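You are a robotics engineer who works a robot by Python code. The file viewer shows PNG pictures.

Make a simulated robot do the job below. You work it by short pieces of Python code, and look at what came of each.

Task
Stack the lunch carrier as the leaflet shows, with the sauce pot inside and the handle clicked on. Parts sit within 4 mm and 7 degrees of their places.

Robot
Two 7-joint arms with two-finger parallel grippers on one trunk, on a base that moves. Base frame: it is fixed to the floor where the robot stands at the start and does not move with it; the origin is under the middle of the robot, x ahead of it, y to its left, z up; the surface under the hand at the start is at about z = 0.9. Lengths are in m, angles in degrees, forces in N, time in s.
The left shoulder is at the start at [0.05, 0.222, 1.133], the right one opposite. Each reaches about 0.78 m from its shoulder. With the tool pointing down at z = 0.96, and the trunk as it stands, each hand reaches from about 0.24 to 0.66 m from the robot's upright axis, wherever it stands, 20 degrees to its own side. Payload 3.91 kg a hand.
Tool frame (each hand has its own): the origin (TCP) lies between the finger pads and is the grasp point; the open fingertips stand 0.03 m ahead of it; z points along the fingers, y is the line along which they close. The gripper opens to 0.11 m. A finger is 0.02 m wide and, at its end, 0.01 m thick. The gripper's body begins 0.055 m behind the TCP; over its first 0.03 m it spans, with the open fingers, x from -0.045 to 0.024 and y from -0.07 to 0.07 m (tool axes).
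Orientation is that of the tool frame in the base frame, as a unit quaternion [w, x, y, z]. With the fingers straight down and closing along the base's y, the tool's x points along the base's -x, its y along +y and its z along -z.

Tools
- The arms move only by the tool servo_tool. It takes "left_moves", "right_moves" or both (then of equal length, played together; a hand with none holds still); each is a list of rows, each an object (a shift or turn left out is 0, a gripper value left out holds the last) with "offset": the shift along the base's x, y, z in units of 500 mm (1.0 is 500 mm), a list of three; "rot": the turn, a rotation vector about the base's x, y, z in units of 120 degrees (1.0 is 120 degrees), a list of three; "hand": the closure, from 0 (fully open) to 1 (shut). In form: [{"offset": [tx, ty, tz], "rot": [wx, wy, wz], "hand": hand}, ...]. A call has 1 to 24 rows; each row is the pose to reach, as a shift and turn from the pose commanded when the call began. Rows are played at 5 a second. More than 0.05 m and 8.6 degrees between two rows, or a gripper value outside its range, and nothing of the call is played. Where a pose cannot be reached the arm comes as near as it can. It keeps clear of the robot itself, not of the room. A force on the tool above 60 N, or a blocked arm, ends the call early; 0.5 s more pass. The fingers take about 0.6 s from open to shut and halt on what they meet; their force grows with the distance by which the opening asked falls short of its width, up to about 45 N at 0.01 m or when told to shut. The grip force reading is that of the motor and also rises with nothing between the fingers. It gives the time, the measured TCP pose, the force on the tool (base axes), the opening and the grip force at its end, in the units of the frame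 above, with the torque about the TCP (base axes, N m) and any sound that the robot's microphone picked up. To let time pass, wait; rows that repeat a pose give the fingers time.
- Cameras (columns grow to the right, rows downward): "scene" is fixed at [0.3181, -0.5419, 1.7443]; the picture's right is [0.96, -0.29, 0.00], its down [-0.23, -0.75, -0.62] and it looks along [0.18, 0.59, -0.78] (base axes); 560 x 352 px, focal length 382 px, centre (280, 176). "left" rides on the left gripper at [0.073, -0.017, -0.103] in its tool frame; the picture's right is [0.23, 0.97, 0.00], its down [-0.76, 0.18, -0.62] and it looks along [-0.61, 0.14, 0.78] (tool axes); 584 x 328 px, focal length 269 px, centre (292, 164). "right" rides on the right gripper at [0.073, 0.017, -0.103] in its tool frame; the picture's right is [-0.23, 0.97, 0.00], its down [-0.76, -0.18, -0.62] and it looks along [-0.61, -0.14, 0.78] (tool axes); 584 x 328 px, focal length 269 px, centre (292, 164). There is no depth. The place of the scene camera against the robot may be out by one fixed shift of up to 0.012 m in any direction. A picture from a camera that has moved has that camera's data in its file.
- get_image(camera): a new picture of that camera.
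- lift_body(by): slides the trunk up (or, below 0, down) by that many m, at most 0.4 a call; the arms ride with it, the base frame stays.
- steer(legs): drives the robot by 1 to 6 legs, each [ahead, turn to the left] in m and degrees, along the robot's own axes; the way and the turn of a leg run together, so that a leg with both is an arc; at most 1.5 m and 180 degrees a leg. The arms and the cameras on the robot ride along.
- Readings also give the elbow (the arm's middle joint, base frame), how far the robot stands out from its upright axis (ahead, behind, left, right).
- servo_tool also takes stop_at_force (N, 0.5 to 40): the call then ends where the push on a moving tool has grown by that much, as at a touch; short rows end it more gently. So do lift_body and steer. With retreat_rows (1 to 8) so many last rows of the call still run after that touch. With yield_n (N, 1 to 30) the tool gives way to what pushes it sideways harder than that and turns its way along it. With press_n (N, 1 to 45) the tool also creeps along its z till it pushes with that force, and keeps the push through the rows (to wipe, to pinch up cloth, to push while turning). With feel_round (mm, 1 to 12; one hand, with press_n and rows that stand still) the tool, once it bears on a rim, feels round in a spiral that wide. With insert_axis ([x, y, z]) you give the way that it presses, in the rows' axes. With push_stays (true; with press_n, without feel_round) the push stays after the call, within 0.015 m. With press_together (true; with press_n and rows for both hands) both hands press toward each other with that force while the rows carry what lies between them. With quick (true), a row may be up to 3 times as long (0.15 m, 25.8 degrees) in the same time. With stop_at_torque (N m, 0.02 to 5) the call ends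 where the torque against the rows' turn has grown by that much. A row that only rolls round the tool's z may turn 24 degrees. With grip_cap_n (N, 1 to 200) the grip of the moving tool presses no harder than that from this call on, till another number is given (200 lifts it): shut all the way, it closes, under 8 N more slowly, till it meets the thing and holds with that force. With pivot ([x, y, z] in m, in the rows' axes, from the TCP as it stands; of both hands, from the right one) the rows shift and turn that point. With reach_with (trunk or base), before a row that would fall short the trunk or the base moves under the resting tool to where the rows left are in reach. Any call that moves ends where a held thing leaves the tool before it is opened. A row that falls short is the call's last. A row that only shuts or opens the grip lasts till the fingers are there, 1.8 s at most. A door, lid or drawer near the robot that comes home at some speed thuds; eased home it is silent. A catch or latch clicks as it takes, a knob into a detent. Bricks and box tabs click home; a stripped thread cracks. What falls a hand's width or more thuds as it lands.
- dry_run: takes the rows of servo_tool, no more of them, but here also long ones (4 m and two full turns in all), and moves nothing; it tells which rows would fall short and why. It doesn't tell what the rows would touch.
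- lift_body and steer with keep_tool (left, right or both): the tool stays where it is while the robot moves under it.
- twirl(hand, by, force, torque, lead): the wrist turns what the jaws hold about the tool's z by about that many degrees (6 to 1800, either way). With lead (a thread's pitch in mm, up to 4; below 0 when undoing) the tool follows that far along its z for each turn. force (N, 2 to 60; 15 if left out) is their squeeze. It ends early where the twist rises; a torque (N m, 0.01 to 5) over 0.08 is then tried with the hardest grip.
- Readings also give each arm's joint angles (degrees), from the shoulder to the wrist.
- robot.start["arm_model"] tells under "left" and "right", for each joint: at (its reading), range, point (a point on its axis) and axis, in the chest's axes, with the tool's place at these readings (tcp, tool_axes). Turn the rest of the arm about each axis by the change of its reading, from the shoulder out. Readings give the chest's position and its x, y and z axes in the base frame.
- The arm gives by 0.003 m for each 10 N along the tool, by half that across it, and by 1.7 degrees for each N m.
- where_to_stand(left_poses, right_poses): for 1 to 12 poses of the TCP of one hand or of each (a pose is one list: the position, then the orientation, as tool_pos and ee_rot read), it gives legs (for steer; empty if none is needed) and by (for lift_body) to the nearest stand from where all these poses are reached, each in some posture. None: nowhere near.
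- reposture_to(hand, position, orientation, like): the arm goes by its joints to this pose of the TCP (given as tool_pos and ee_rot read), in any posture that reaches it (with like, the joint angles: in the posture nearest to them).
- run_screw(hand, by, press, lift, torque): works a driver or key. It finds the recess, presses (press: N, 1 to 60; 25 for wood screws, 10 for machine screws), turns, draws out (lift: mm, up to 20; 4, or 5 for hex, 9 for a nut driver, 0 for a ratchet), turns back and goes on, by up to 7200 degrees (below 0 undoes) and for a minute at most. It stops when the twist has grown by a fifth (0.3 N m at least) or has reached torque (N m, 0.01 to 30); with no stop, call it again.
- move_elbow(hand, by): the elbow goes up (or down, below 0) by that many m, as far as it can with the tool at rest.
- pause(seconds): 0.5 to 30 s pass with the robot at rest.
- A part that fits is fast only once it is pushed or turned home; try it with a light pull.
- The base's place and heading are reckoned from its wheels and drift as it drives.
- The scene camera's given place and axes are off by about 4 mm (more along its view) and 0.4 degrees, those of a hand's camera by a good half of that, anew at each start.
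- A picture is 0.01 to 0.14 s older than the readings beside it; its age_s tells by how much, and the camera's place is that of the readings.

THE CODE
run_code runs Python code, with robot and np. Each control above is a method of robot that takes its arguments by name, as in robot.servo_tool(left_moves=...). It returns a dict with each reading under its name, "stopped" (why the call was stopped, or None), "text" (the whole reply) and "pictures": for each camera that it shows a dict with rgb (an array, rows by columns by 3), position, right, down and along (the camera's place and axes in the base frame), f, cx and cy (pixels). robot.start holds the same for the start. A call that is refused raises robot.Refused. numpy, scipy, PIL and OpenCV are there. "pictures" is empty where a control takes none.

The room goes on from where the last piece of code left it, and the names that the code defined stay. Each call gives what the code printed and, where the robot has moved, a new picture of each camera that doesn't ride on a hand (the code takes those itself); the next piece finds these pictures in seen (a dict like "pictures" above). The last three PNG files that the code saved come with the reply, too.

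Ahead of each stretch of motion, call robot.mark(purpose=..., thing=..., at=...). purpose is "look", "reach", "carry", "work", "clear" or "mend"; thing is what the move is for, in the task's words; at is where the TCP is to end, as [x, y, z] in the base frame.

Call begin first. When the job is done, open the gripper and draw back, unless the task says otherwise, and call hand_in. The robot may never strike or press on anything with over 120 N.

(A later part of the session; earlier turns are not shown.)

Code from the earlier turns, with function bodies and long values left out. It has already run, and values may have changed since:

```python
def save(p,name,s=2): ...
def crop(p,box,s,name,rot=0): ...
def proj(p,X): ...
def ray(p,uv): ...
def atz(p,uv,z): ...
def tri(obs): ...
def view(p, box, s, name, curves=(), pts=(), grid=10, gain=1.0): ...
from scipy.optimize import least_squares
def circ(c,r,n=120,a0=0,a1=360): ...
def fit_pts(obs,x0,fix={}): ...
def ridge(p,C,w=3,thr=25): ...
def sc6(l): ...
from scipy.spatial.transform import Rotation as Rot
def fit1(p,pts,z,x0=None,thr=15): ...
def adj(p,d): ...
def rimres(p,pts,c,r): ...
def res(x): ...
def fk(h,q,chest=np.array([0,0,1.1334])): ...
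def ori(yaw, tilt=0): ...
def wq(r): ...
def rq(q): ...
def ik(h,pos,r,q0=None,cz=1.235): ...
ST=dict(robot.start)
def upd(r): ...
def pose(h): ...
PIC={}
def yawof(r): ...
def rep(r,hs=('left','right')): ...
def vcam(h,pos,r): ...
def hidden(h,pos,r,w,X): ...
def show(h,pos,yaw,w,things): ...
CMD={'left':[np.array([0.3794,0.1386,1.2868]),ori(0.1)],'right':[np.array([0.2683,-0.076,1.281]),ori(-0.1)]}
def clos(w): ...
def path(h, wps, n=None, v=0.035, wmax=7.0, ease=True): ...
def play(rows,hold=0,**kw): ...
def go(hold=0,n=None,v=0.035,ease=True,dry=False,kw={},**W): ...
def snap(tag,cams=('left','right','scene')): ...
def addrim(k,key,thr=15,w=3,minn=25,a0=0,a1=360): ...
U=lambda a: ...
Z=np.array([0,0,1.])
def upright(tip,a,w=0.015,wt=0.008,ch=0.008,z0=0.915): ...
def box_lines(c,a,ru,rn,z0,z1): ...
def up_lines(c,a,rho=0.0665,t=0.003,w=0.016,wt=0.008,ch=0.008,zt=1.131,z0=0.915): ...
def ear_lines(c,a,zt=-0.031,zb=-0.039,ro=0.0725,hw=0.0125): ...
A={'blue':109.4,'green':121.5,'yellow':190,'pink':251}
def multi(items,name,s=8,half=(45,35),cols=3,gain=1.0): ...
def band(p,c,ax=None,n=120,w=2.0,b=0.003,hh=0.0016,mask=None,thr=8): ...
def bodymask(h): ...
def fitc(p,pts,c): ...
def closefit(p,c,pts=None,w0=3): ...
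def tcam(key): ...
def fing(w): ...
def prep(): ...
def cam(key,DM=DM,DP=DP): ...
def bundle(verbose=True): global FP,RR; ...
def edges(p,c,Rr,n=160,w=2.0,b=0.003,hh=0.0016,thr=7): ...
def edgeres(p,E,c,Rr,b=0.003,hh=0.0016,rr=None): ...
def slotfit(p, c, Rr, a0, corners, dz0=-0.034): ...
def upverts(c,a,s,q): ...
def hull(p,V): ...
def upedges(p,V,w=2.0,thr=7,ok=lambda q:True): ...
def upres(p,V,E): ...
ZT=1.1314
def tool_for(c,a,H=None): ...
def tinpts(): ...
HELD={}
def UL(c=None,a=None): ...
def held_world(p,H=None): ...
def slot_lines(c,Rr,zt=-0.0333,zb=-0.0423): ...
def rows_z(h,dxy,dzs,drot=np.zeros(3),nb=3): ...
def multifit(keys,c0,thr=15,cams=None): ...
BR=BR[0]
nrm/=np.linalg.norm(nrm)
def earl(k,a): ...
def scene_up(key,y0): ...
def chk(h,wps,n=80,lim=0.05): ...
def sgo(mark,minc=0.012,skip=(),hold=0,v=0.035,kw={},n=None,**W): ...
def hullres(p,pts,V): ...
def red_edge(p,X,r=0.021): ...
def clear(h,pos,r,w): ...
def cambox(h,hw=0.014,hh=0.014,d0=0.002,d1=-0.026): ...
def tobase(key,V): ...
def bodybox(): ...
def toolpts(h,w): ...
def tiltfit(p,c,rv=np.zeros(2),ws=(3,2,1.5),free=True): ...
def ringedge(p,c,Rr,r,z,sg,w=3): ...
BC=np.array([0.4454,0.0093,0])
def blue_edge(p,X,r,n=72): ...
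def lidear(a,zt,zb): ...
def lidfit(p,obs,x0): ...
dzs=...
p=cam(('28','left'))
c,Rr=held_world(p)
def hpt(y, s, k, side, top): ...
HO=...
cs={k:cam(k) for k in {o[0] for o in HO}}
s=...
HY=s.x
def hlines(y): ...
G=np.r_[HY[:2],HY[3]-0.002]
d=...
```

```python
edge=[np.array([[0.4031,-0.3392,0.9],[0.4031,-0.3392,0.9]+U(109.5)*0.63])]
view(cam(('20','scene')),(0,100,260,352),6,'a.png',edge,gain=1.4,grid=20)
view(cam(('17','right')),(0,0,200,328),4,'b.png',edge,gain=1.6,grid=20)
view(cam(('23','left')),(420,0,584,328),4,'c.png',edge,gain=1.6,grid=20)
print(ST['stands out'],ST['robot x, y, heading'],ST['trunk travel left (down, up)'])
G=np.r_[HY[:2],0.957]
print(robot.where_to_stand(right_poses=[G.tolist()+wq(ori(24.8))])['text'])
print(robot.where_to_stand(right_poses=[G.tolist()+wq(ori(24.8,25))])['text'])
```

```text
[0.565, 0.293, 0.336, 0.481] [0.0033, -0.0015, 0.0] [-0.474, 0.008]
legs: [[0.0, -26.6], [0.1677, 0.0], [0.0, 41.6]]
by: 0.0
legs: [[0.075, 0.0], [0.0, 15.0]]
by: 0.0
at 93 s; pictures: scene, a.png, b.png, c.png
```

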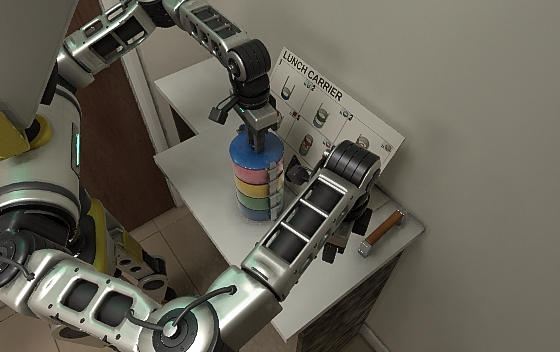

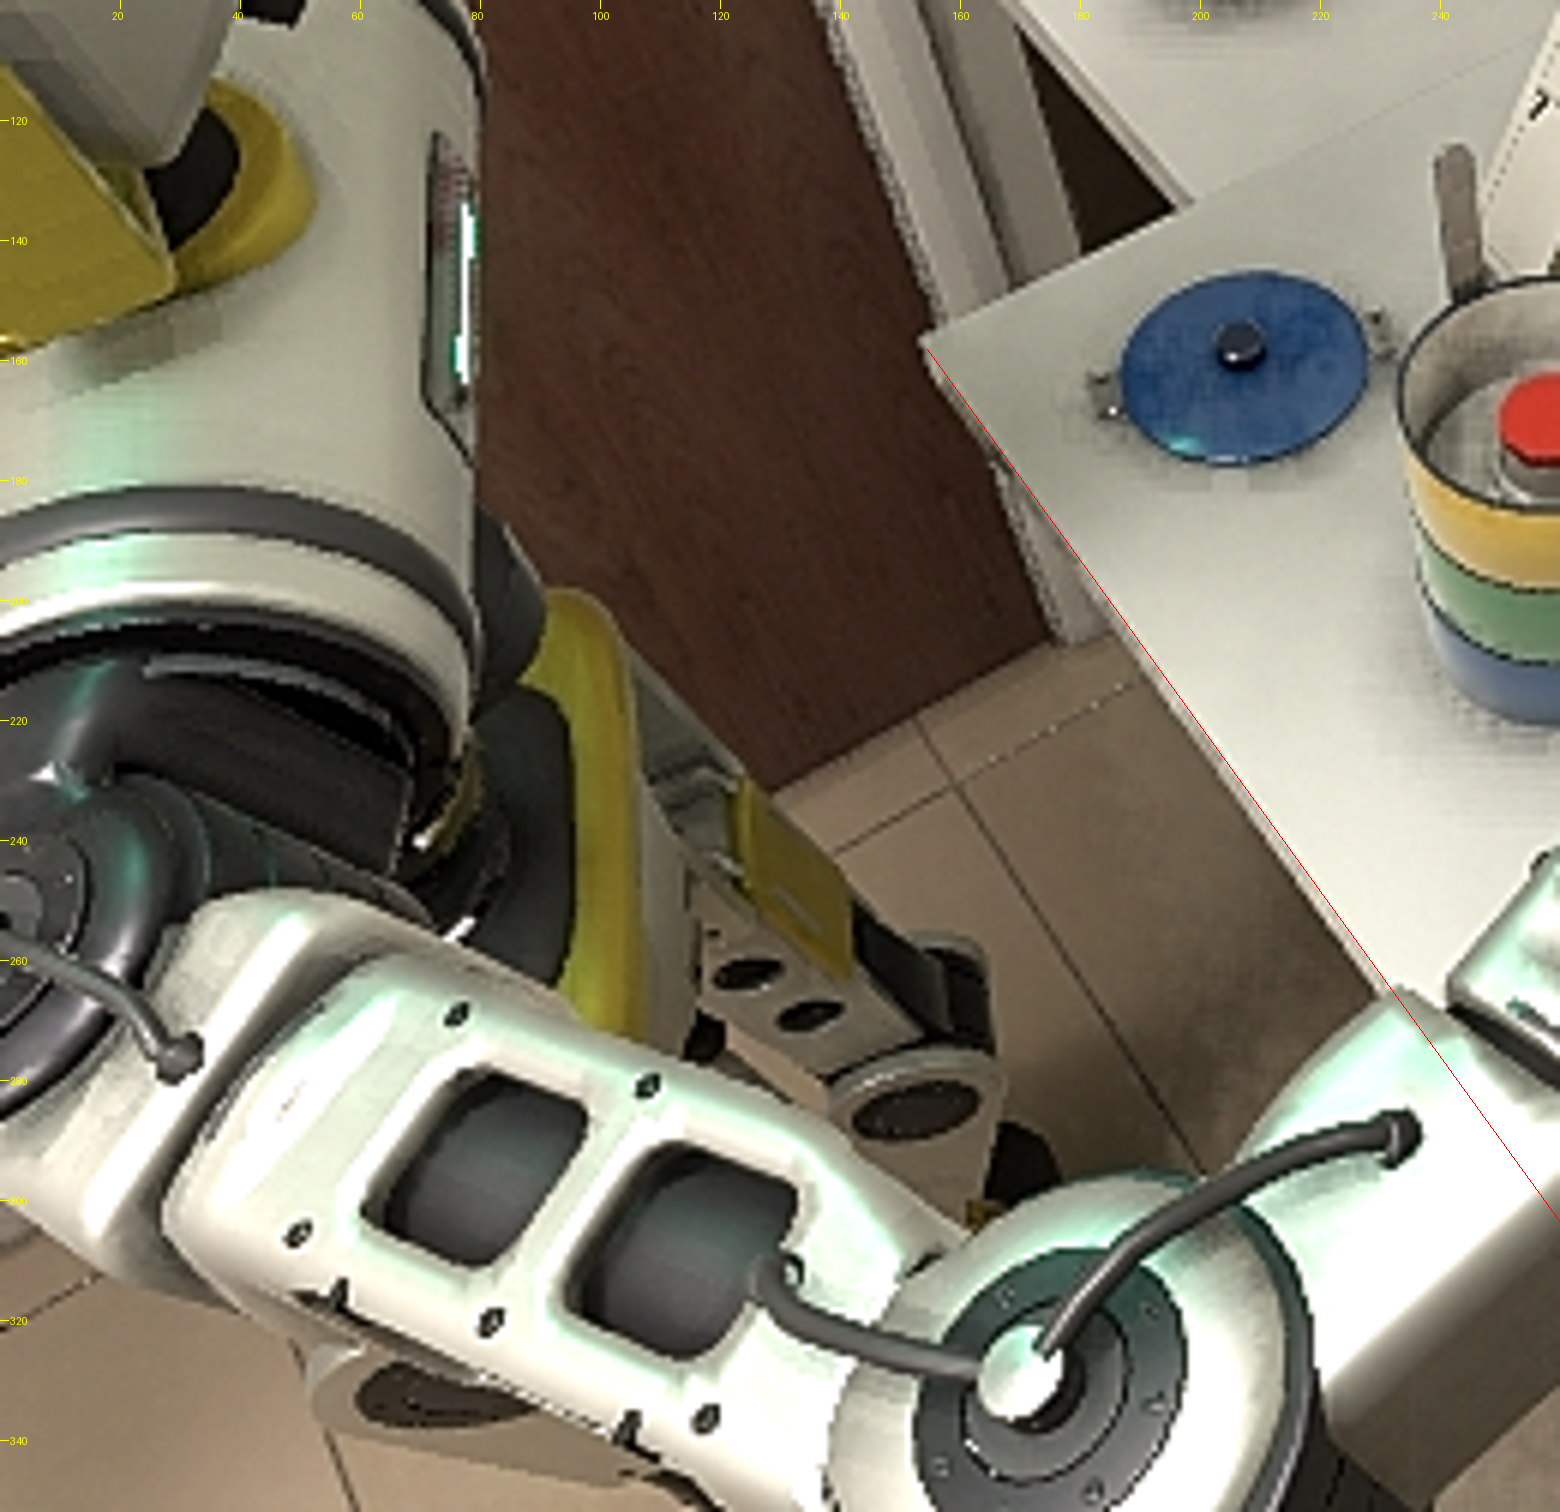

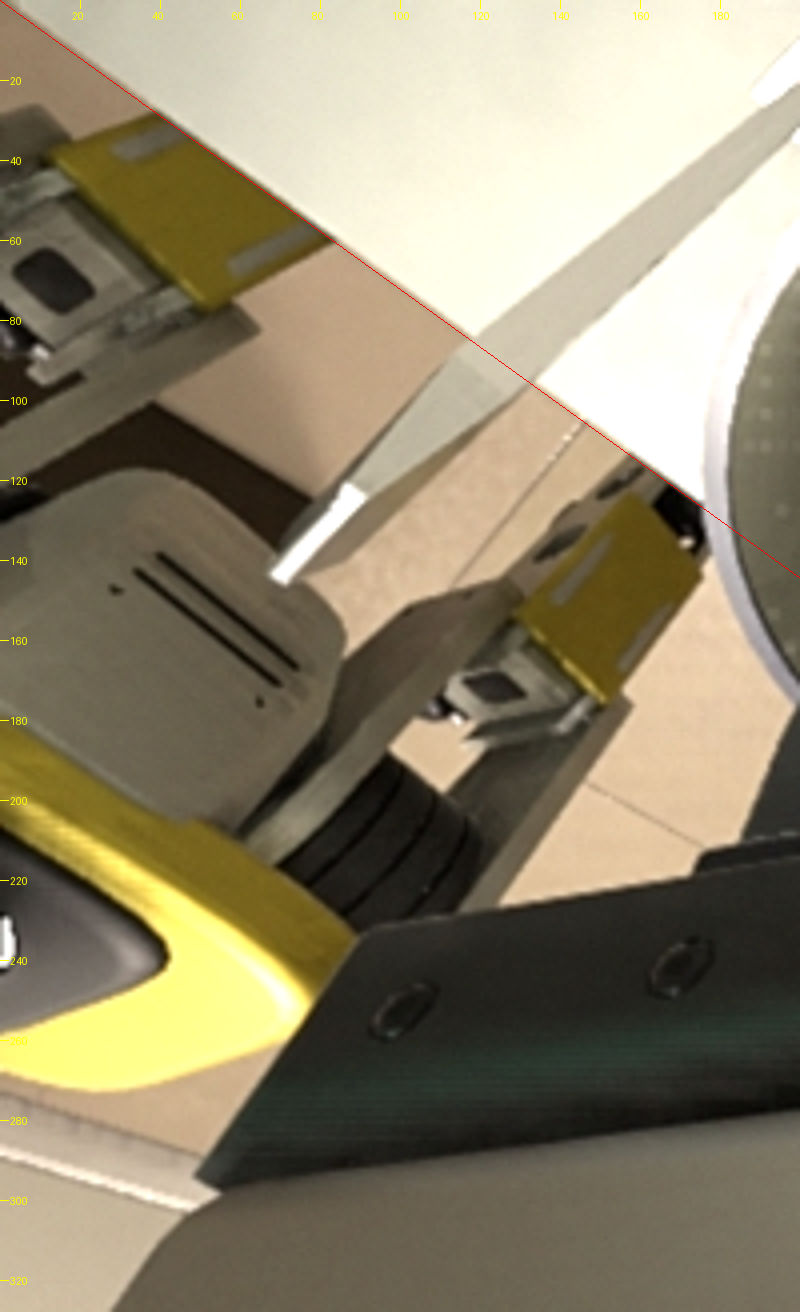

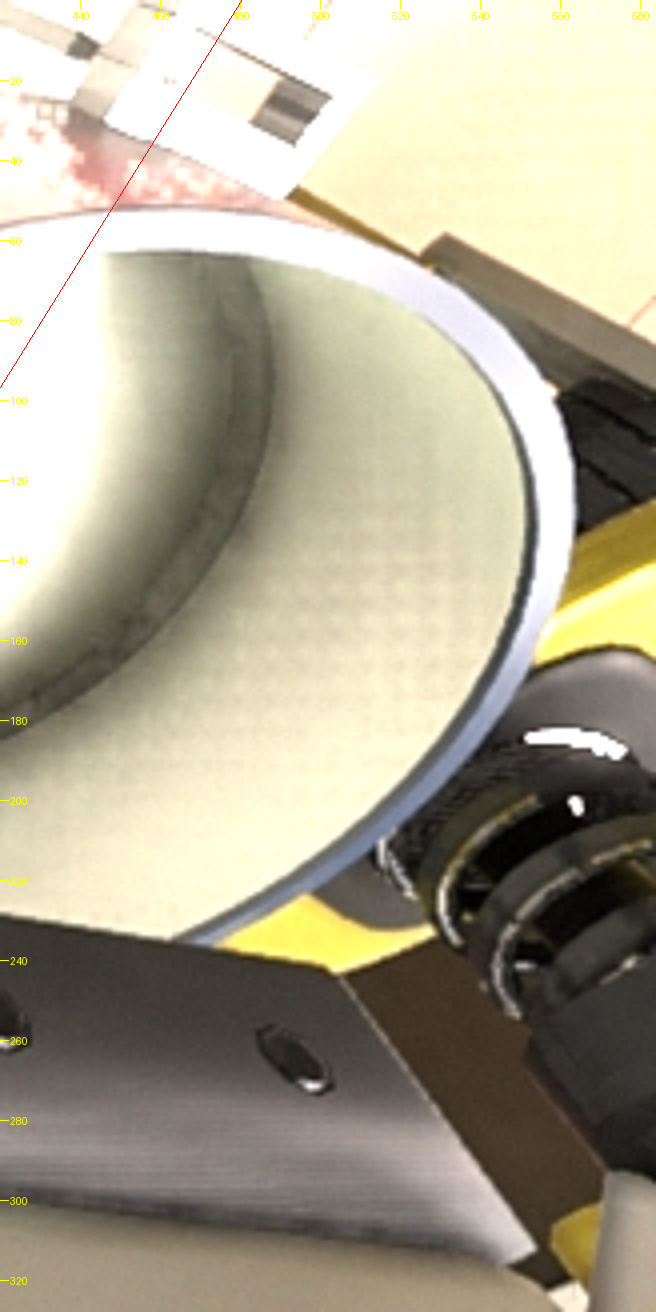

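```python
S20=cam(('20','scene')); R17=cam(('17','right'))
print('hip corner',tri([(S20,(99,202)),(R17,(76,251))]))
print('dark corner',tri([(S20,(91,217)),(R17,(41,240))]))
print('shin plate top outer',tri([(S20,(124,229.5)),(R17,(151,176))]))
print('shin plate top inner',tri([(S20,(124,245)),(R17,(130,152))]))
print('shin plate low inner',tri([(S20,(141.5,263)),(R17,(157,123))]))
for z in(0.3,0.35,0.4,0.45): print('knee',atz(S20,(165,259),z),atz(S20,(167,280),z))
print('chest front',atz(S20,(79,150),1.25))
print('floor things',atz(S20,(176,207),0),atz(S20,(128,232),0))
print('table corner',atz(S20,(153.5,157),0.9),atz(S20,(199,133.5),0.9),atz(S20,(172,104),0.9))
def ikb(h,pos,r,base,q0,cz=1.235):
    Rb=Rot.from_euler('z',base[2],degrees=True); return ik(h,Rb.inv().apply(np.array(pos)-[base[0],base[1],0]),Rb.inv()*r,q0=q0,cz=cz)
def arc(d,a):
    t=np.radians(a); return (d*np.sin(t)/t,d*(1-np.cos(t))/t,a) if a else (d,0,0)
for d,a in[(0.08,20),(0.10,20),(0.12,20),(0.08,30),(0.10,15)]:
    b=arc(d,a)
    for tl_ in(0,15,25):
        print((d,a),tl_,ikb('right',G,ori(24.8,tl_),b,[91,31,-111,79,-84,70,-150])[:2],ikb('right',G,ori(24.8,tl_),b,[91,31,-111,79,-84,70,-150],cz=1.15)[:2])
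    print('   flip',ikb('right',G,ori(-155.2),b,[91,31,-111,79,-84,70,10])[:2])
```

```text
hip corner (array([ 0.1272, -0.0313,  1.0398]), [array([22.2, 16.4]), array([-74.3,  24.2])])
dark corner (array([ 0.0826, -0.0242,  1.0076]), [array([13.9, 11.6]), array([-48.5,  12.4])])
shin plate top outer (array([ 0.1592, -0.036 ,  0.9314]), [array([25.8, 11.2]), array([-56.3,  13.4])])
shin plate top inner (array([ 0.1203, -0.0218,  0.8621]), [array([16.9,  8.4]), array([-36.2,   5.5])])
shin plate low inner (array([ 0.1343, -0.0269,  0.7743]), [array([14. ,  5.6]), array([-25.5,   2.9])])
knee [0.0846 0.2614 0.3   ] [0.0811 0.1677 0.3   ]
knee [0.0928 0.2332 0.35  ] [0.0894 0.1428 0.35  ]
knee [0.101 0.205 0.4  ] [0.0977 0.1178 0.4   ]
knee [0.1092 0.1768 0.45  ] [0.106  0.0929 0.45  ]
chest front [ 0.1229 -0.0219  1.25  ]
floor things [0.1306 0.7247 0.    ] [-0.1295  0.6427  0.    ]
table corner [0.1904 0.2608 0.9   ] [0.3342 0.3165 0.9   ] [0.2729 0.4783 0.9   ]
(0.08, 20) 0 (array([  92.,   52., -111.,   68.,  -81.,   72., -170.]), np.float64(0.0)) (array([ 101.,   54., -109.,   70.,  -80.,   83., -170.]), np.float64(0.0))
(0.08, 20) 15 (array([  92.,   61., -112.,   82.,  -91.,   56., -162.]), np.float64(0.0)) (array([ 102.,   64., -108.,   85.,  -89.,   69., -163.]), np.float64(0.0))
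(0.08, 20) 25 (array([  91.,   67., -112.,   90., -100.,   46., -156.]), np.float64(0.0)) (array([ 100.,   70., -107.,   93.,  -96.,   59., -159.]), np.float64(0.0))
   flip (array([  92.,   51., -112.,   68.,  -81.,   72.,    9.]), np.float64(0.0))
(0.1, 20) 0 (array([  93.,   55., -112.,   75.,  -83.,   71., -167.]), np.float64(0.0)) (array([ 102.,   57., -110.,   77.,  -81.,   83., -166.]), np.float64(0.0))
(0.1, 20) 15 (array([  93.,   65., -112.,   88.,  -94.,   56., -159.]), np.float64(0.0)) (array([ 102.,   67., -108.,   91.,  -90.,   69., -161.]), np.float64(0.0))
(0.1, 20) 25 (array([  92.,   70., -112.,   95., -103.,   46., -153.]), np.float64(0.0)) (array([ 100.,   73., -107.,   99.,  -98.,   60., -156.]), np.float64(0.0))
   flip (array([  93.,   55., -113.,   75.,  -83.,   71.,   13.]), np.float64(0.0))
(0.12, 20) 0 (array([  94.,   59., -113.,   81.,  -85.,   71., -164.]), np.float64(0.0)) (array([ 103.,   61., -110.,   84.,  -83.,   83., -163.]), np.float64(0.0))
(0.12, 20) 15 (array([  94.,   68., -113.,   94.,  -96.,   57., -156.]), np.float64(0.0)) (array([ 102.,   71., -107.,   97.,  -92.,   70., -158.]), np.float64(0.0))
(0.12, 20) 25 (array([  92.,   73., -112.,  100., -106.,   47., -150.]), np.float64(0.0)) (array([ 100.,   77., -106.,  104., -100.,   61., -154.]), np.float64(0.0))
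   flip (array([  94.,   59., -114.,   81.,  -84.,   71.,   16.]), np.float64(0.0))
(0.08, 30) 0 (array([  94.,   70., -113.,   78.,  -84.,   72., -169.]), np.float64(0.0)) (array([ 104.,   73., -108.,   80.,  -85.,   85., -168.]), np.float64(0.0))
(0.08, 30) 15 (array([  93.,   80., -112.,   90.,  -94.,   57., -162.]), np.float64(0.0)) (array([ 101.,   83., -105.,   93.,  -93.,   72., -163.]), np.float64(0.0))
(0.08, 30) 25 (array([  91.,   85., -112.,   97., -103.,   46., -157.]), np.float64(0.0)) (array([  99.,   89., -103.,  101.,  -99.,   62., -160.]), np.float64(0.0))
   flip (array([  94.,   70., -113.,   78.,  -84.,   72.,   11.]), np.float64(0.0))
(0.1, 15) 0 (array([  91.,   46., -111.,   69.,  -82.,   72., -169.]), np.float64(0.0)) (array([ 101.,   48., -109.,   72.,  -80.,   82., -168.]), np.float64(0.0))
(0.1, 15) 15 (array([  92.,   55., -112.,   84.,  -92.,   56., -160.]), np.float64(0.0)) (array([ 101.,   58., -108.,   87.,  -88.,   68., -161.]), np.float64(0.0))
(0.1, 15) 25 (array([  91.,   61., -112.,   91., -101.,   46., -153.]), np.float64(0.0)) (array([ 100.,   64., -107.,   95.,  -96.,   58., -156.]), np.float64(0.0))
   flip (array([  92.,   46., -112.,   69.,  -81.,   72.,   11.]), np.float64(0.0))
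at 93 s; pictures: none, as the robot has not moved
```

```python
def mirror(p):
    m=np.array([1,-1,1]); q=dict(p)
    for k in('position','right','down','along'): q[k]=p[k]*m
    return q
M17=mirror(R17)
for nm,a,b in[('hip corner',(99,202),(76,251)),('dark corner',(91,217),(41,240)),('shin top outer',(124,229.5),(151,176)),('shin top inner',(124,245),(130,152)),('shin low inner',(141.5,263),(157,123))]:
    print(nm,tri([(S20,a),(M17,b)]))
```

```text
hip corner (array([0.0495, 0.1096, 0.9432]), [array([-0.2, -0.8]), array([-0.4, -1.3])])
dark corner (array([0.0297, 0.0694, 0.9438]), [array([-0.3, -1.1]), array([-0.5, -1.9])])
shin top outer (array([0.0501, 0.1495, 0.7373]), [array([0., 0.]), array([0., 0.])])
shin top inner (array([0.0497, 0.089 , 0.7366]), [array([1.2, 1.9]), array([0.2, 3.2])])
shin low inner (array([0.0654, 0.0865, 0.6235]), [array([0.2, 0.2]), array([0. , 0.3])])
at 93 s; pictures: none, as the robot has not moved
```

```python
HELD.clear(); ZS=1.116
B=arc(0.11,20); Rb=Rot.from_euler('z',20,degrees=True); tb=np.array([B[0],B[1],0])
Wl=np.array([0.345,0.21,1.245]); Wr=np.array([0.635,-0.23,1.11])
Pl=Rb.inv().apply(Wl-tb); Pr=Rb.inv().apply(Wr-tb); print(Pl,Pr)
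th={'upL':BC+U(104.6)*0.0673+Z*ZT,'upR':BC-U(104.6)*0.0673+Z*ZT,'lid':BC+Z*1.116}
show('left',Wl,-8,0.04,th)
# sweep of both hands during the drive
for f in np.linspace(0,1,5):
    b=arc(0.11*f,20*f); r_=Rot.from_euler('z',b[2],degrees=True)
    print([round(float(min(clear(h,r_.apply(Pp)+[b[0],b[1],0],r_*ori(yw),0.045).values())),3) for h,Pp,yw in(('left',Pl,-28),('right',Pr,-8))])
p0,r0=CMD['left']
robot.mark(purpose='clear',thing='lid',at=Pl.tolist())
go(left=[(p0,r0,clos(0.04))],n=2)
wl=[(p0+Z*0.04,r0,None),((0.41,0.035,1.228),ori(4),None),(Pl,ori(-28),None)]
wr=[(Pr,ori(-8),clos(0.042))]
if sgo(('clear','lid'),minc=0.009,left=wl,right=wr):
    snap('29'); save(PIC['29','left'],'l.png')
    view(cam(('29','scene')),(220,110,305,225),10,'c.png',UL(),gain=1.3)
```

```text
[0.2882 0.0983 1.245 ] [ 0.4103 -0.4143  1.11  ]
left [0.345 0.21  1.245] -8 {'upL': ([145.0, 142.0], ''), 'upR': ([22.0, 160.0], ''), 'lid': ([91.0, 143.0], '')}
[0.144, 0.29]
[0.143, 0.248]
[0.136, 0.211]
[0.137, 0.148]
[0.148, 0.087]
t 93.5 stopped: None
left [0.4443 0.0102 1.1523] [14.25 -0.24 -0.09] F [-0.3, -0.4, 0.0] T [0.04, 0.03, -0.01] w 0.0401 g 0.1 q [112.1, 13.8, -98.5, 84.8, -68.5, 89.0, -96.5] el [0.3233, 0.2745, 1.3397]
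  | left joints allow a turn about the tool's z of: [80.0, -300.0]
  | chest position: [0.0007, -0.0008, 1.232]
  cmd-meas left [ 0.  -0.1 -0.3] [-0.01  0.11 -0.  ]
left {'fing-up': (0.034, 4), 'fing-tin': (0.025, 0)}
right {}
9 every row is in reach
t 96.1 stopped: None
left [0.2874 0.0984 1.2461] [-28.13   0.28  -0.17] F [-0.5, -0.1, 0.0] T [-0.02, -0.01, 0.02] w 0.0401 g 0.0 q [121.6, 35.3, -80.0, 117.7, -53.0, 101.2, -119.5] el [0.2646, 0.3779, 1.366]
right [ 0.4118 -0.4143  1.108 ] [-8.15  0.12 -0.11] F [0.1, 0.0, -0.3] T [0.02, -0.01, -0.01] w 0.043 g 0.1 q [106.9, 75.4, -97.7, 97.8, -84.6, 98.1, -149.3] el [0.1412, -0.5063, 1.256]
  | left joints allow a turn about the tool's z of: [60.0, -320.0]
  | right joints allow a turn about the tool's z of: [320.0, -20.0]
  | chest position: [0.0007, -0.0008, 1.2319]
  cmd-meas left [ 0.8 -0.1 -1.1] [ 0.17 -0.28  0.13]
  cmd-meas right [-1.5 -0.   2. ] [ 0.11 -0.12  0.15]
at 96 s; pictures: scene, l.png, c.png
```

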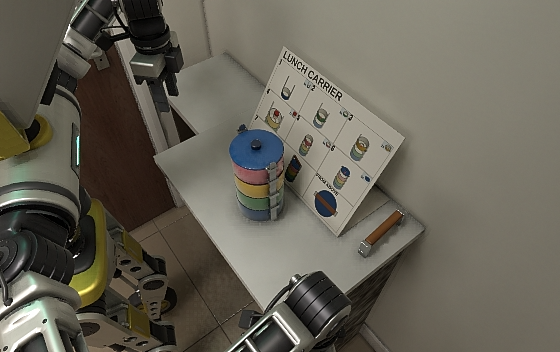

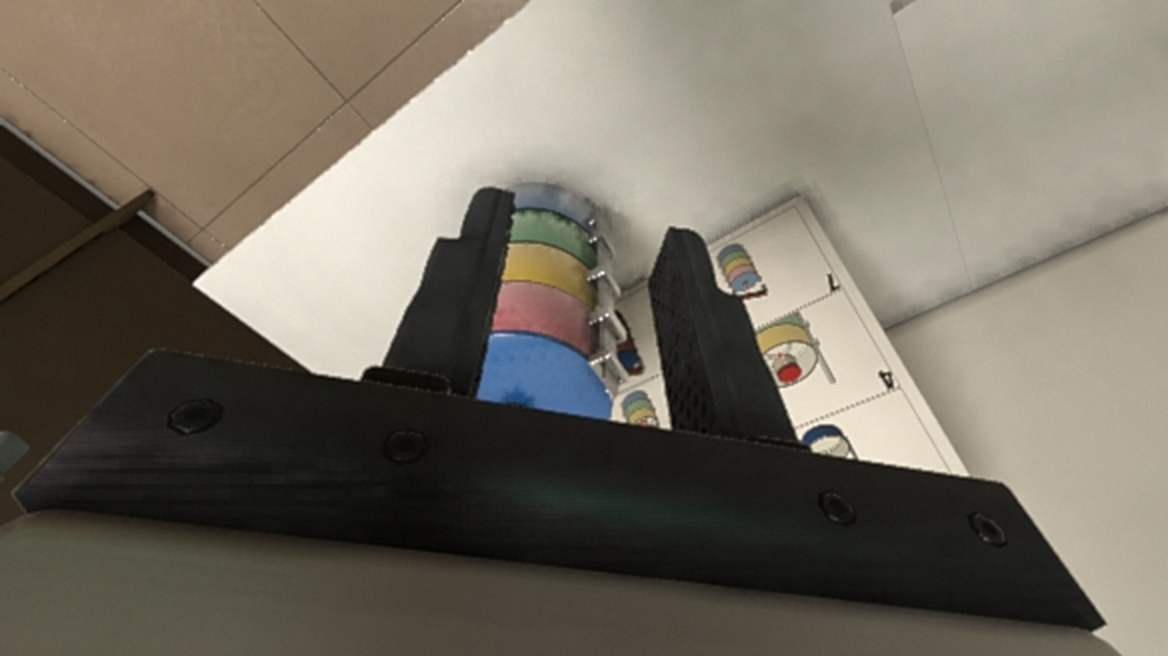

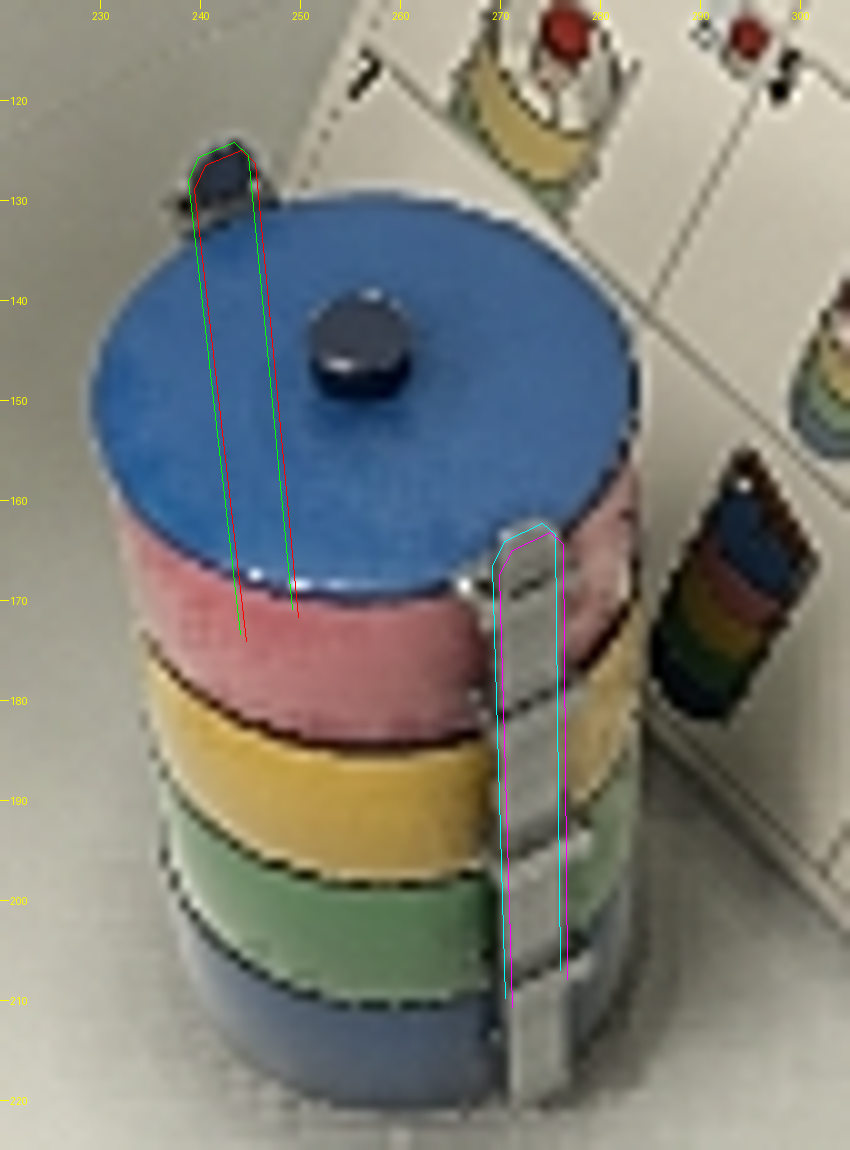

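```python
robot.mark(purpose='reach',thing='handle',at=Wr.tolist())
r=upd(robot.steer(legs=[[0.11,20]])); rep(r); print(ST['robot x, y, heading'],ST['chest axes'])
for h in CMD: CMD[h]=list(pose(h))
snap('30')
view(cam(('30','right')),(0,0,584,328),2,'r.png',hlines(HY),grid=50)
view(cam(('30','left')),(0,20,300,230),5,'l.png',UL()+[circ(BC+Z*1.114,0.06),circ(BC+Z*0.9533,0.06)])
```

```text
t 98.0 stopped: None
left [0.3421 0.21   1.2463] [-7.68 -0.11 -0.12] F [0.3, 0.1, -1.1] T [-0.02, -0.02, -0.01] w 0.0401 g 0.1 q [121.7, 35.2, -80.0, 117.8, -53.1, 101.2, -119.3] el [0.2228, 0.4653, 1.3697]
right [ 0.6376 -0.2276  1.1078] [12.06  0.11 -0.01] F [-0.3, 0.3, 0.7] T [0.0, -0.01, -0.05] w 0.043 g 0.0 q [106.8, 75.4, -97.7, 97.9, -84.6, 98.0, -149.3] el [0.416, -0.405, 1.2568]
  | chest position: [0.1072, 0.0189, 1.2319]
[0.1047, 0.0182, 20.4] [[0.9382, 0.3461, -0.0002], [-0.3461, 0.9382, -0.0002], [0.0002, 0.0002, 1.0]]
at 98 s; pictures: scene, r.png, l.png
```

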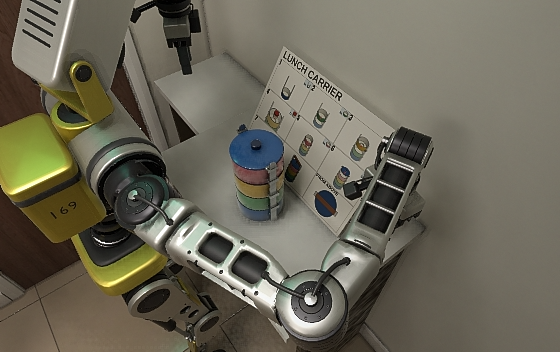

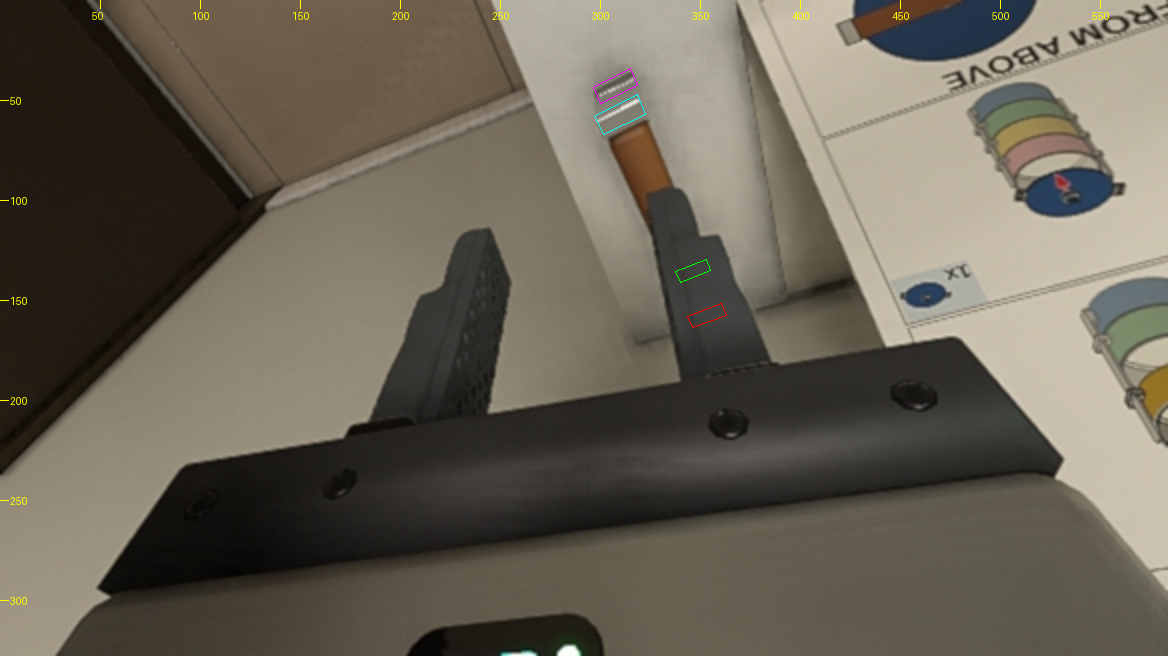

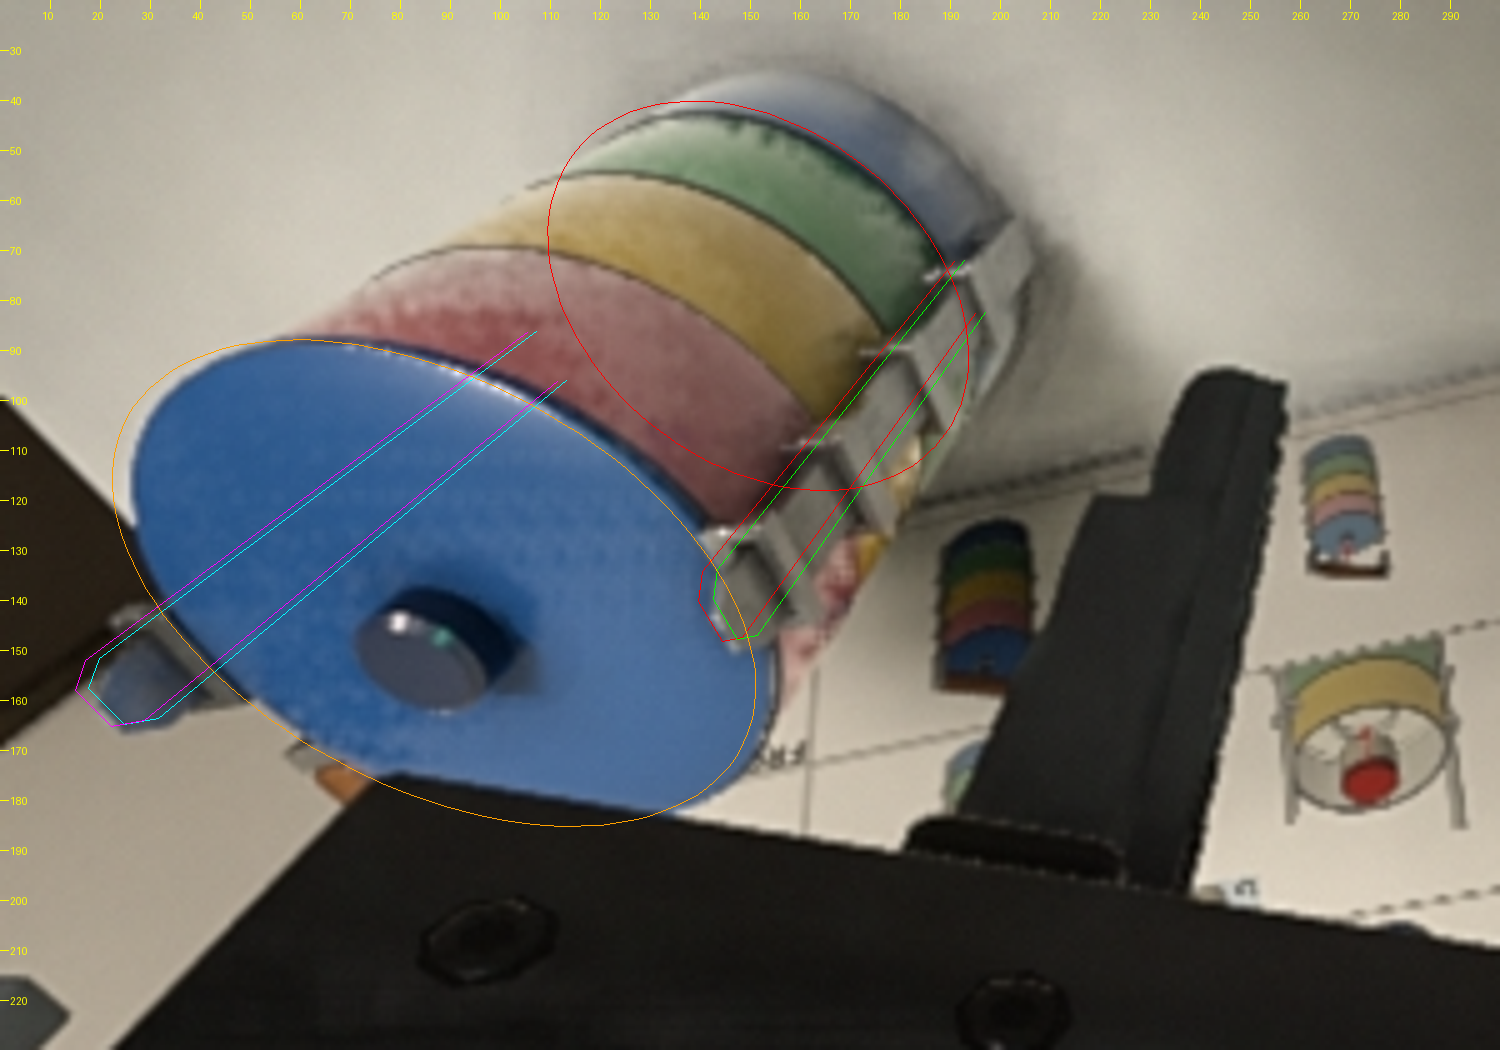

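```python
p=cam(('30','right'))
e0=np.array([0.5995,-0.1461,0.9055]); e1=np.array([0.7436,-0.0956,1.1618])
view(p,(285,20,345,95),14,'a.png',hlines(HY),gain=1.2)
view(p,(350,0,470,180),6,'b.png',[np.array([e0+(e1-e0)*t for t in np.linspace(0,0.8,9)])],gain=1.2)
for uv in[(371,0),(400,62),(442,172)]:
    d=ray(p,uv); Q=p['position']+d*((BR-p['position'])@nrm)/(d@nrm); print(Q,Q@U(109.5))
tc=tcam(('30','right'))
for uv in[(92,232),(481,169),(49,294),(531,234)]: print(atz(tc,uv,-0.055),atz(tc,uv,-0.068))
```

```text
[ 0.6007 -0.1462  0.9074] -0.3382884256569401
[ 0.6388 -0.1308  0.9763] -0.33655545884256344
[ 0.6896 -0.1166  1.0647] -0.34011747389368613
[ 0.0226 -0.0545 -0.055 ] [ 0.0356 -0.0357 -0.068 ]
[ 0.0219  0.0555 -0.055 ] [ 0.0352  0.0463 -0.068 ]
[-0.0072 -0.0971 -0.055 ] [ 0.0134 -0.0675 -0.068 ]
[-0.0095  0.0757 -0.055 ] [ 0.0117  0.0614 -0.068 ]
at 98 s; pictures: a.png, b.png
```

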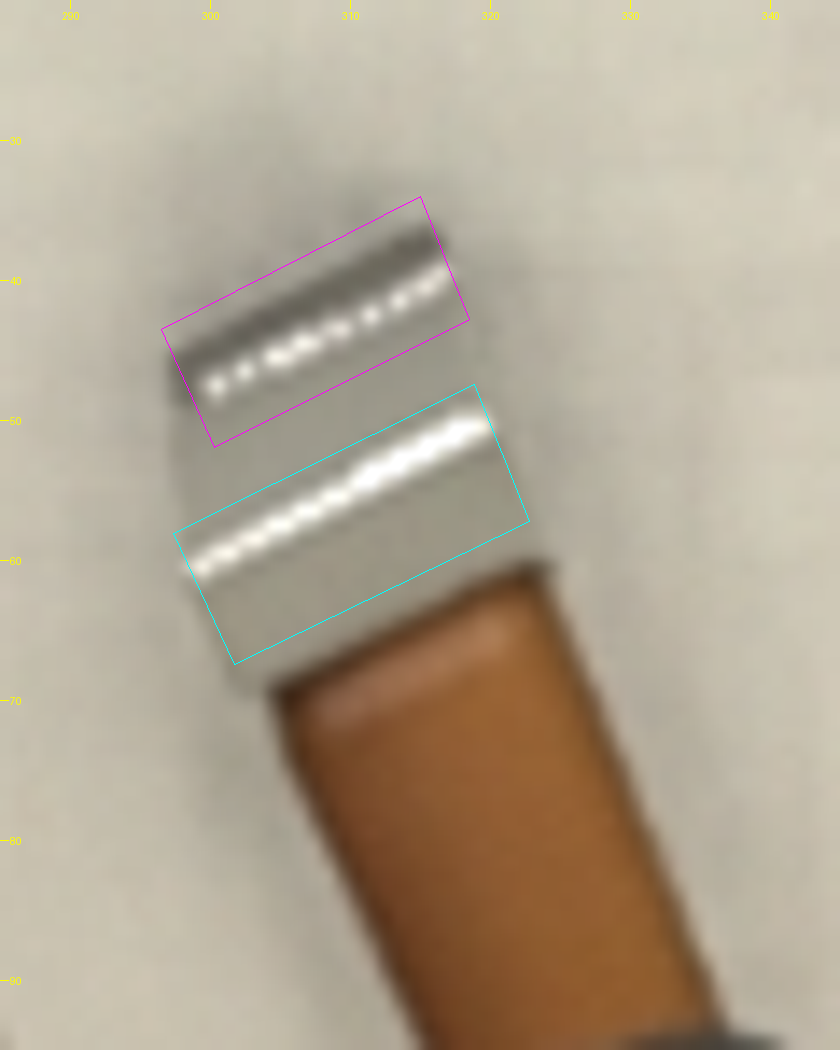

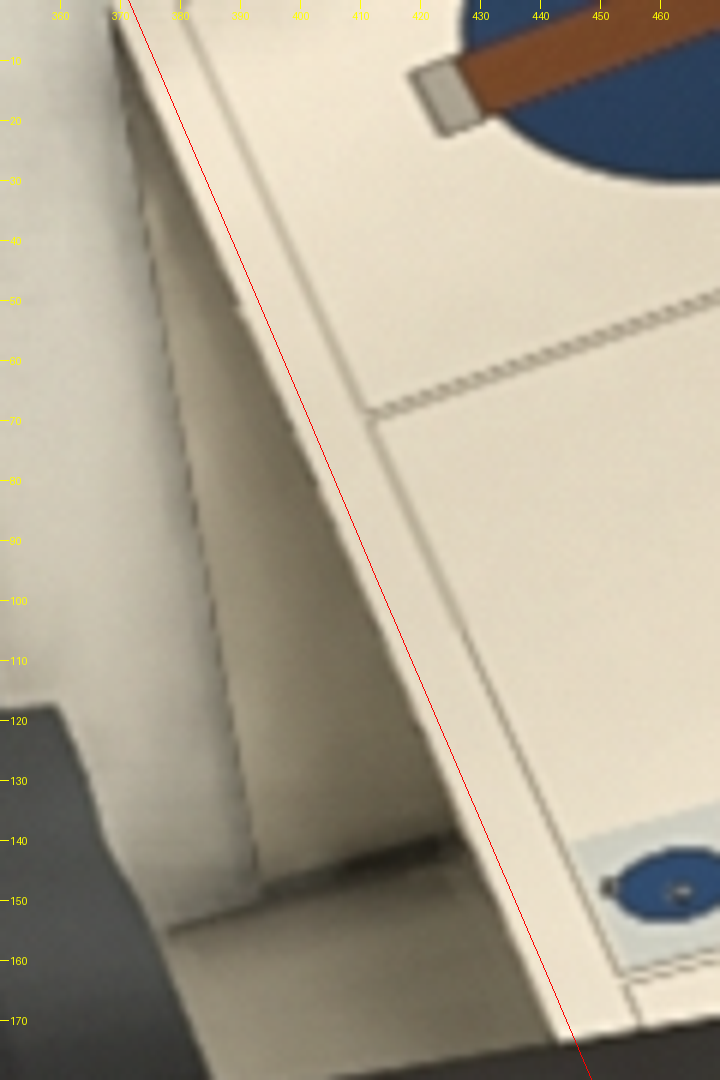

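```python
_tp2=toolpts
def toolpts(h,w):
    o=_tp2(h,w); ls=np.linspace; g=lambda xs,ys,zs:np.array(np.meshgrid(xs,ys,zs)).reshape(3,-1).T
    o['body']=np.vstack([g(ls(-0.024,0.024,7),ls(-0.056,0.056,15),ls(-0.055,-0.11,12)),g([-0.045],ls(-0.035,0.035,7),ls(-0.055,-0.15,8)),g(ls(-0.04,0.04,5),ls(-0.045,0.045,5),ls(-0.12,-0.23,8))])
    return o
HC=np.r_[HY[:2],0]+U(24.8)*0.0023; ha=24.8
G=HC+Z*0.957-U(ha+90)*0.005
w1=[(G+Z*0.085-U(ha+90)*0.008-U(ha)*0.02,ori(ha-2),None),(G+Z*0.05-U(ha+90)*0.002,ori(ha),None)]
print(go(right=w1+[(G,ori(ha),None)],dry=True)); chk('right',w1+[(G,ori(ha),None)])
if sgo(('reach','handle'),minc=0.009,right=w1,v=0.025):
    snap('31',['right']); p=cam(('31','right'))
    HY2=HY.copy(); HY2[:2]=HC[:2]
    view(p,(200,0,584,230),4,'a.png',hlines(HY2)+[np.array([e0+(e1-e0)*t-U(109.5)*0.002 for t in np.linspace(0.1,0.6,9)])],gain=1.2)
```

```text
6 every row is in reach
every row is in reach
right {'body-leaf': (0.011, 72), 'fing-leaf': (0.027, 71)}
right {'body-leaf': (0.013, 78), 'fing-leaf': (0.029, 78)}
7 every row is in reach
t 99.9 stopped: None
right [ 0.7084 -0.1847  1.0073] [24.71 -0.16 -0.2 ] F [0.3, -0.1, 0.3] T [0.02, 0.03, 0.02] w 0.043 g 0.0 q [92.6, 60.2, -100.5, 79.2, -87.4, 82.2, -165.7] el [0.4722, -0.3465, 1.2359]
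  | right joints allow a turn about the tool's z of: [340.0, 0.0]
  | chest position: [0.1073, 0.0187, 1.2319]
  cmd-meas right [-0.6  0.2 -0.3] [0.2  0.16 0.09]
at 100 s; pictures: scene, a.png
```

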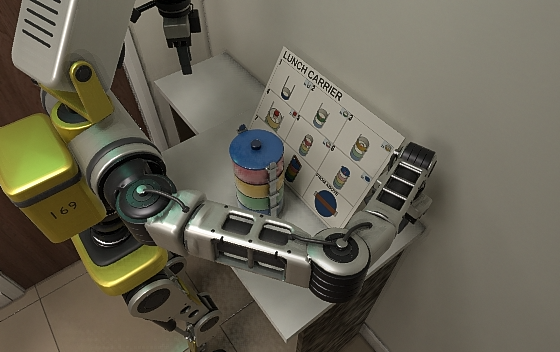

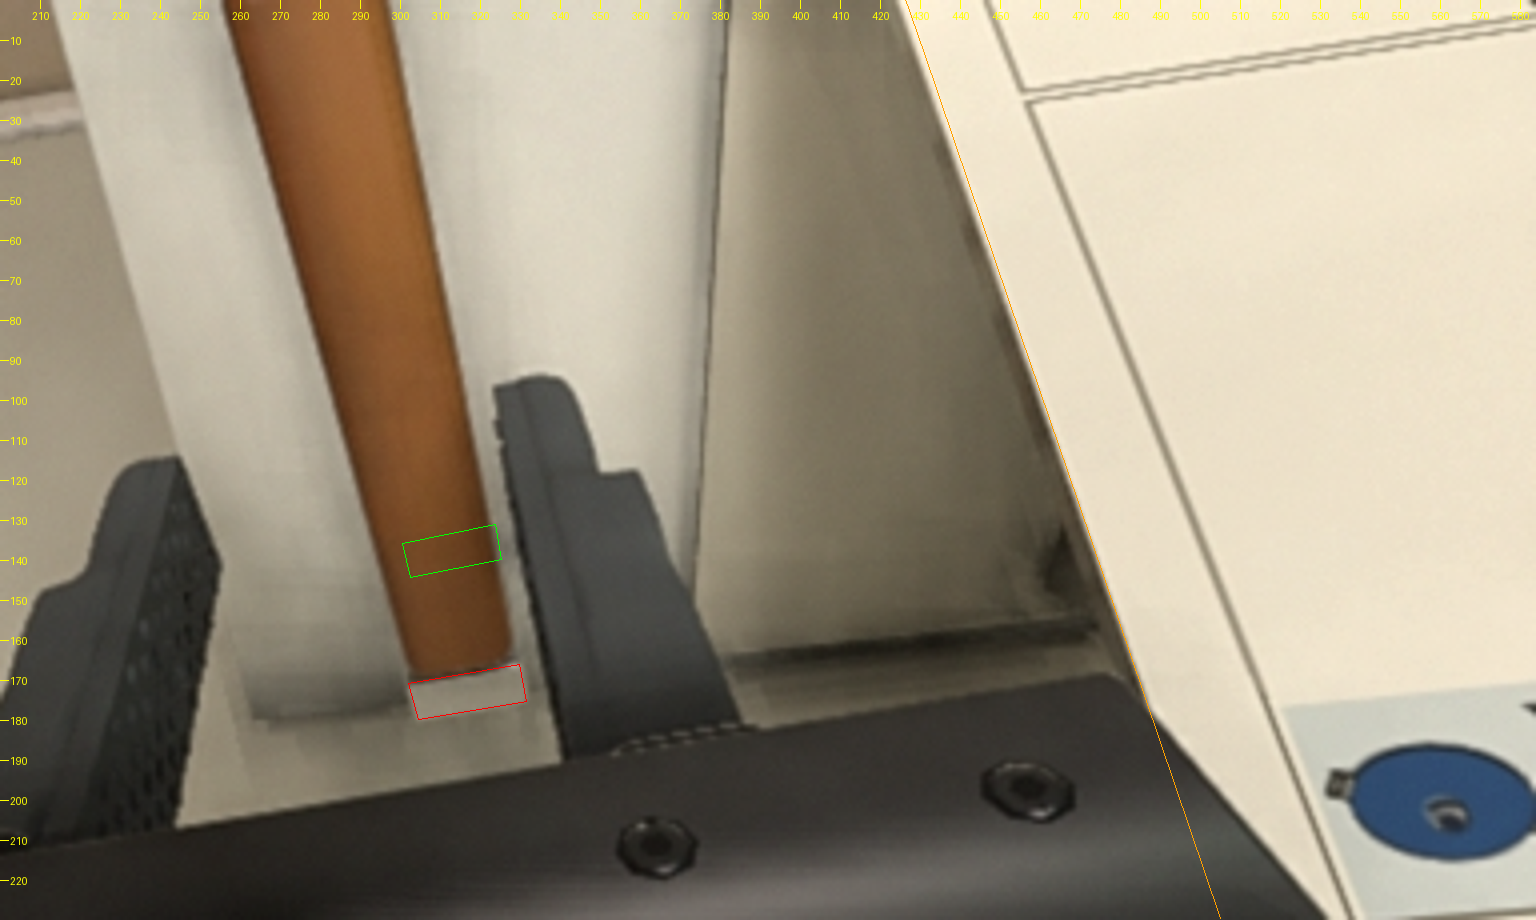

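```python
robot.mark(purpose='reach',thing='handle',at=(G+U(ha+90)*0.003).tolist())
r=go(right=[(G,ori(ha),None)],n=5,kw={'stop_at_force':4})
if not r['stopped']:
    G2=G+U(ha+90)*0.0032
    go(right=[(G2,ori(ha),clos(0.028)),(G2,ori(ha),1.0)],n=4,hold=1,kw={'grip_cap_n':200})
snap('32',['right']); p=cam(('32','right'))
view(p,(180,0,584,230),4,'a.png',hlines(HY2),gain=1.3)
```

```text
t 102.2 stopped: None
right [ 0.7061 -0.1813  0.9579] [24.71 -0.16 -0.2 ] F [0.4, 0.5, -0.6] T [0.01, 0.03, 0.01] w 0.043 g 0.1 q [88.6, 58.3, -104.4, 77.5, -87.5, 74.6, -165.4] el [0.4757, -0.3387, 1.2207]
  | right joints allow a turn about the tool's z of: [330.0, 0.0]
  | chest position: [0.1063, 0.0183, 1.2318]
  cmd-meas right [ 0.9 -1.4 -0.9] [0.2  0.16 0.09]
t 103.5 stopped: None
right [ 0.7053 -0.1785  0.9571] [24.71 -0.16 -0.2 ] F [0.6, 0.3, -0.9] T [0.01, -0.02, 0.01] w 0.021 g 44.7 q [88.6, 58.3, -104.3, 77.9, -87.7, 74.7, -164.9] el [0.4774, -0.343, 1.2237]
  | right joints allow a turn about the tool's z of: [330.0, 0.0]
  | chest position: [0.1063, 0.0182, 1.2319]
  cmd-meas right [ 0.3 -1.3 -0.1] [0.2  0.16 0.09]
at 104 s; pictures: scene, a.png
```

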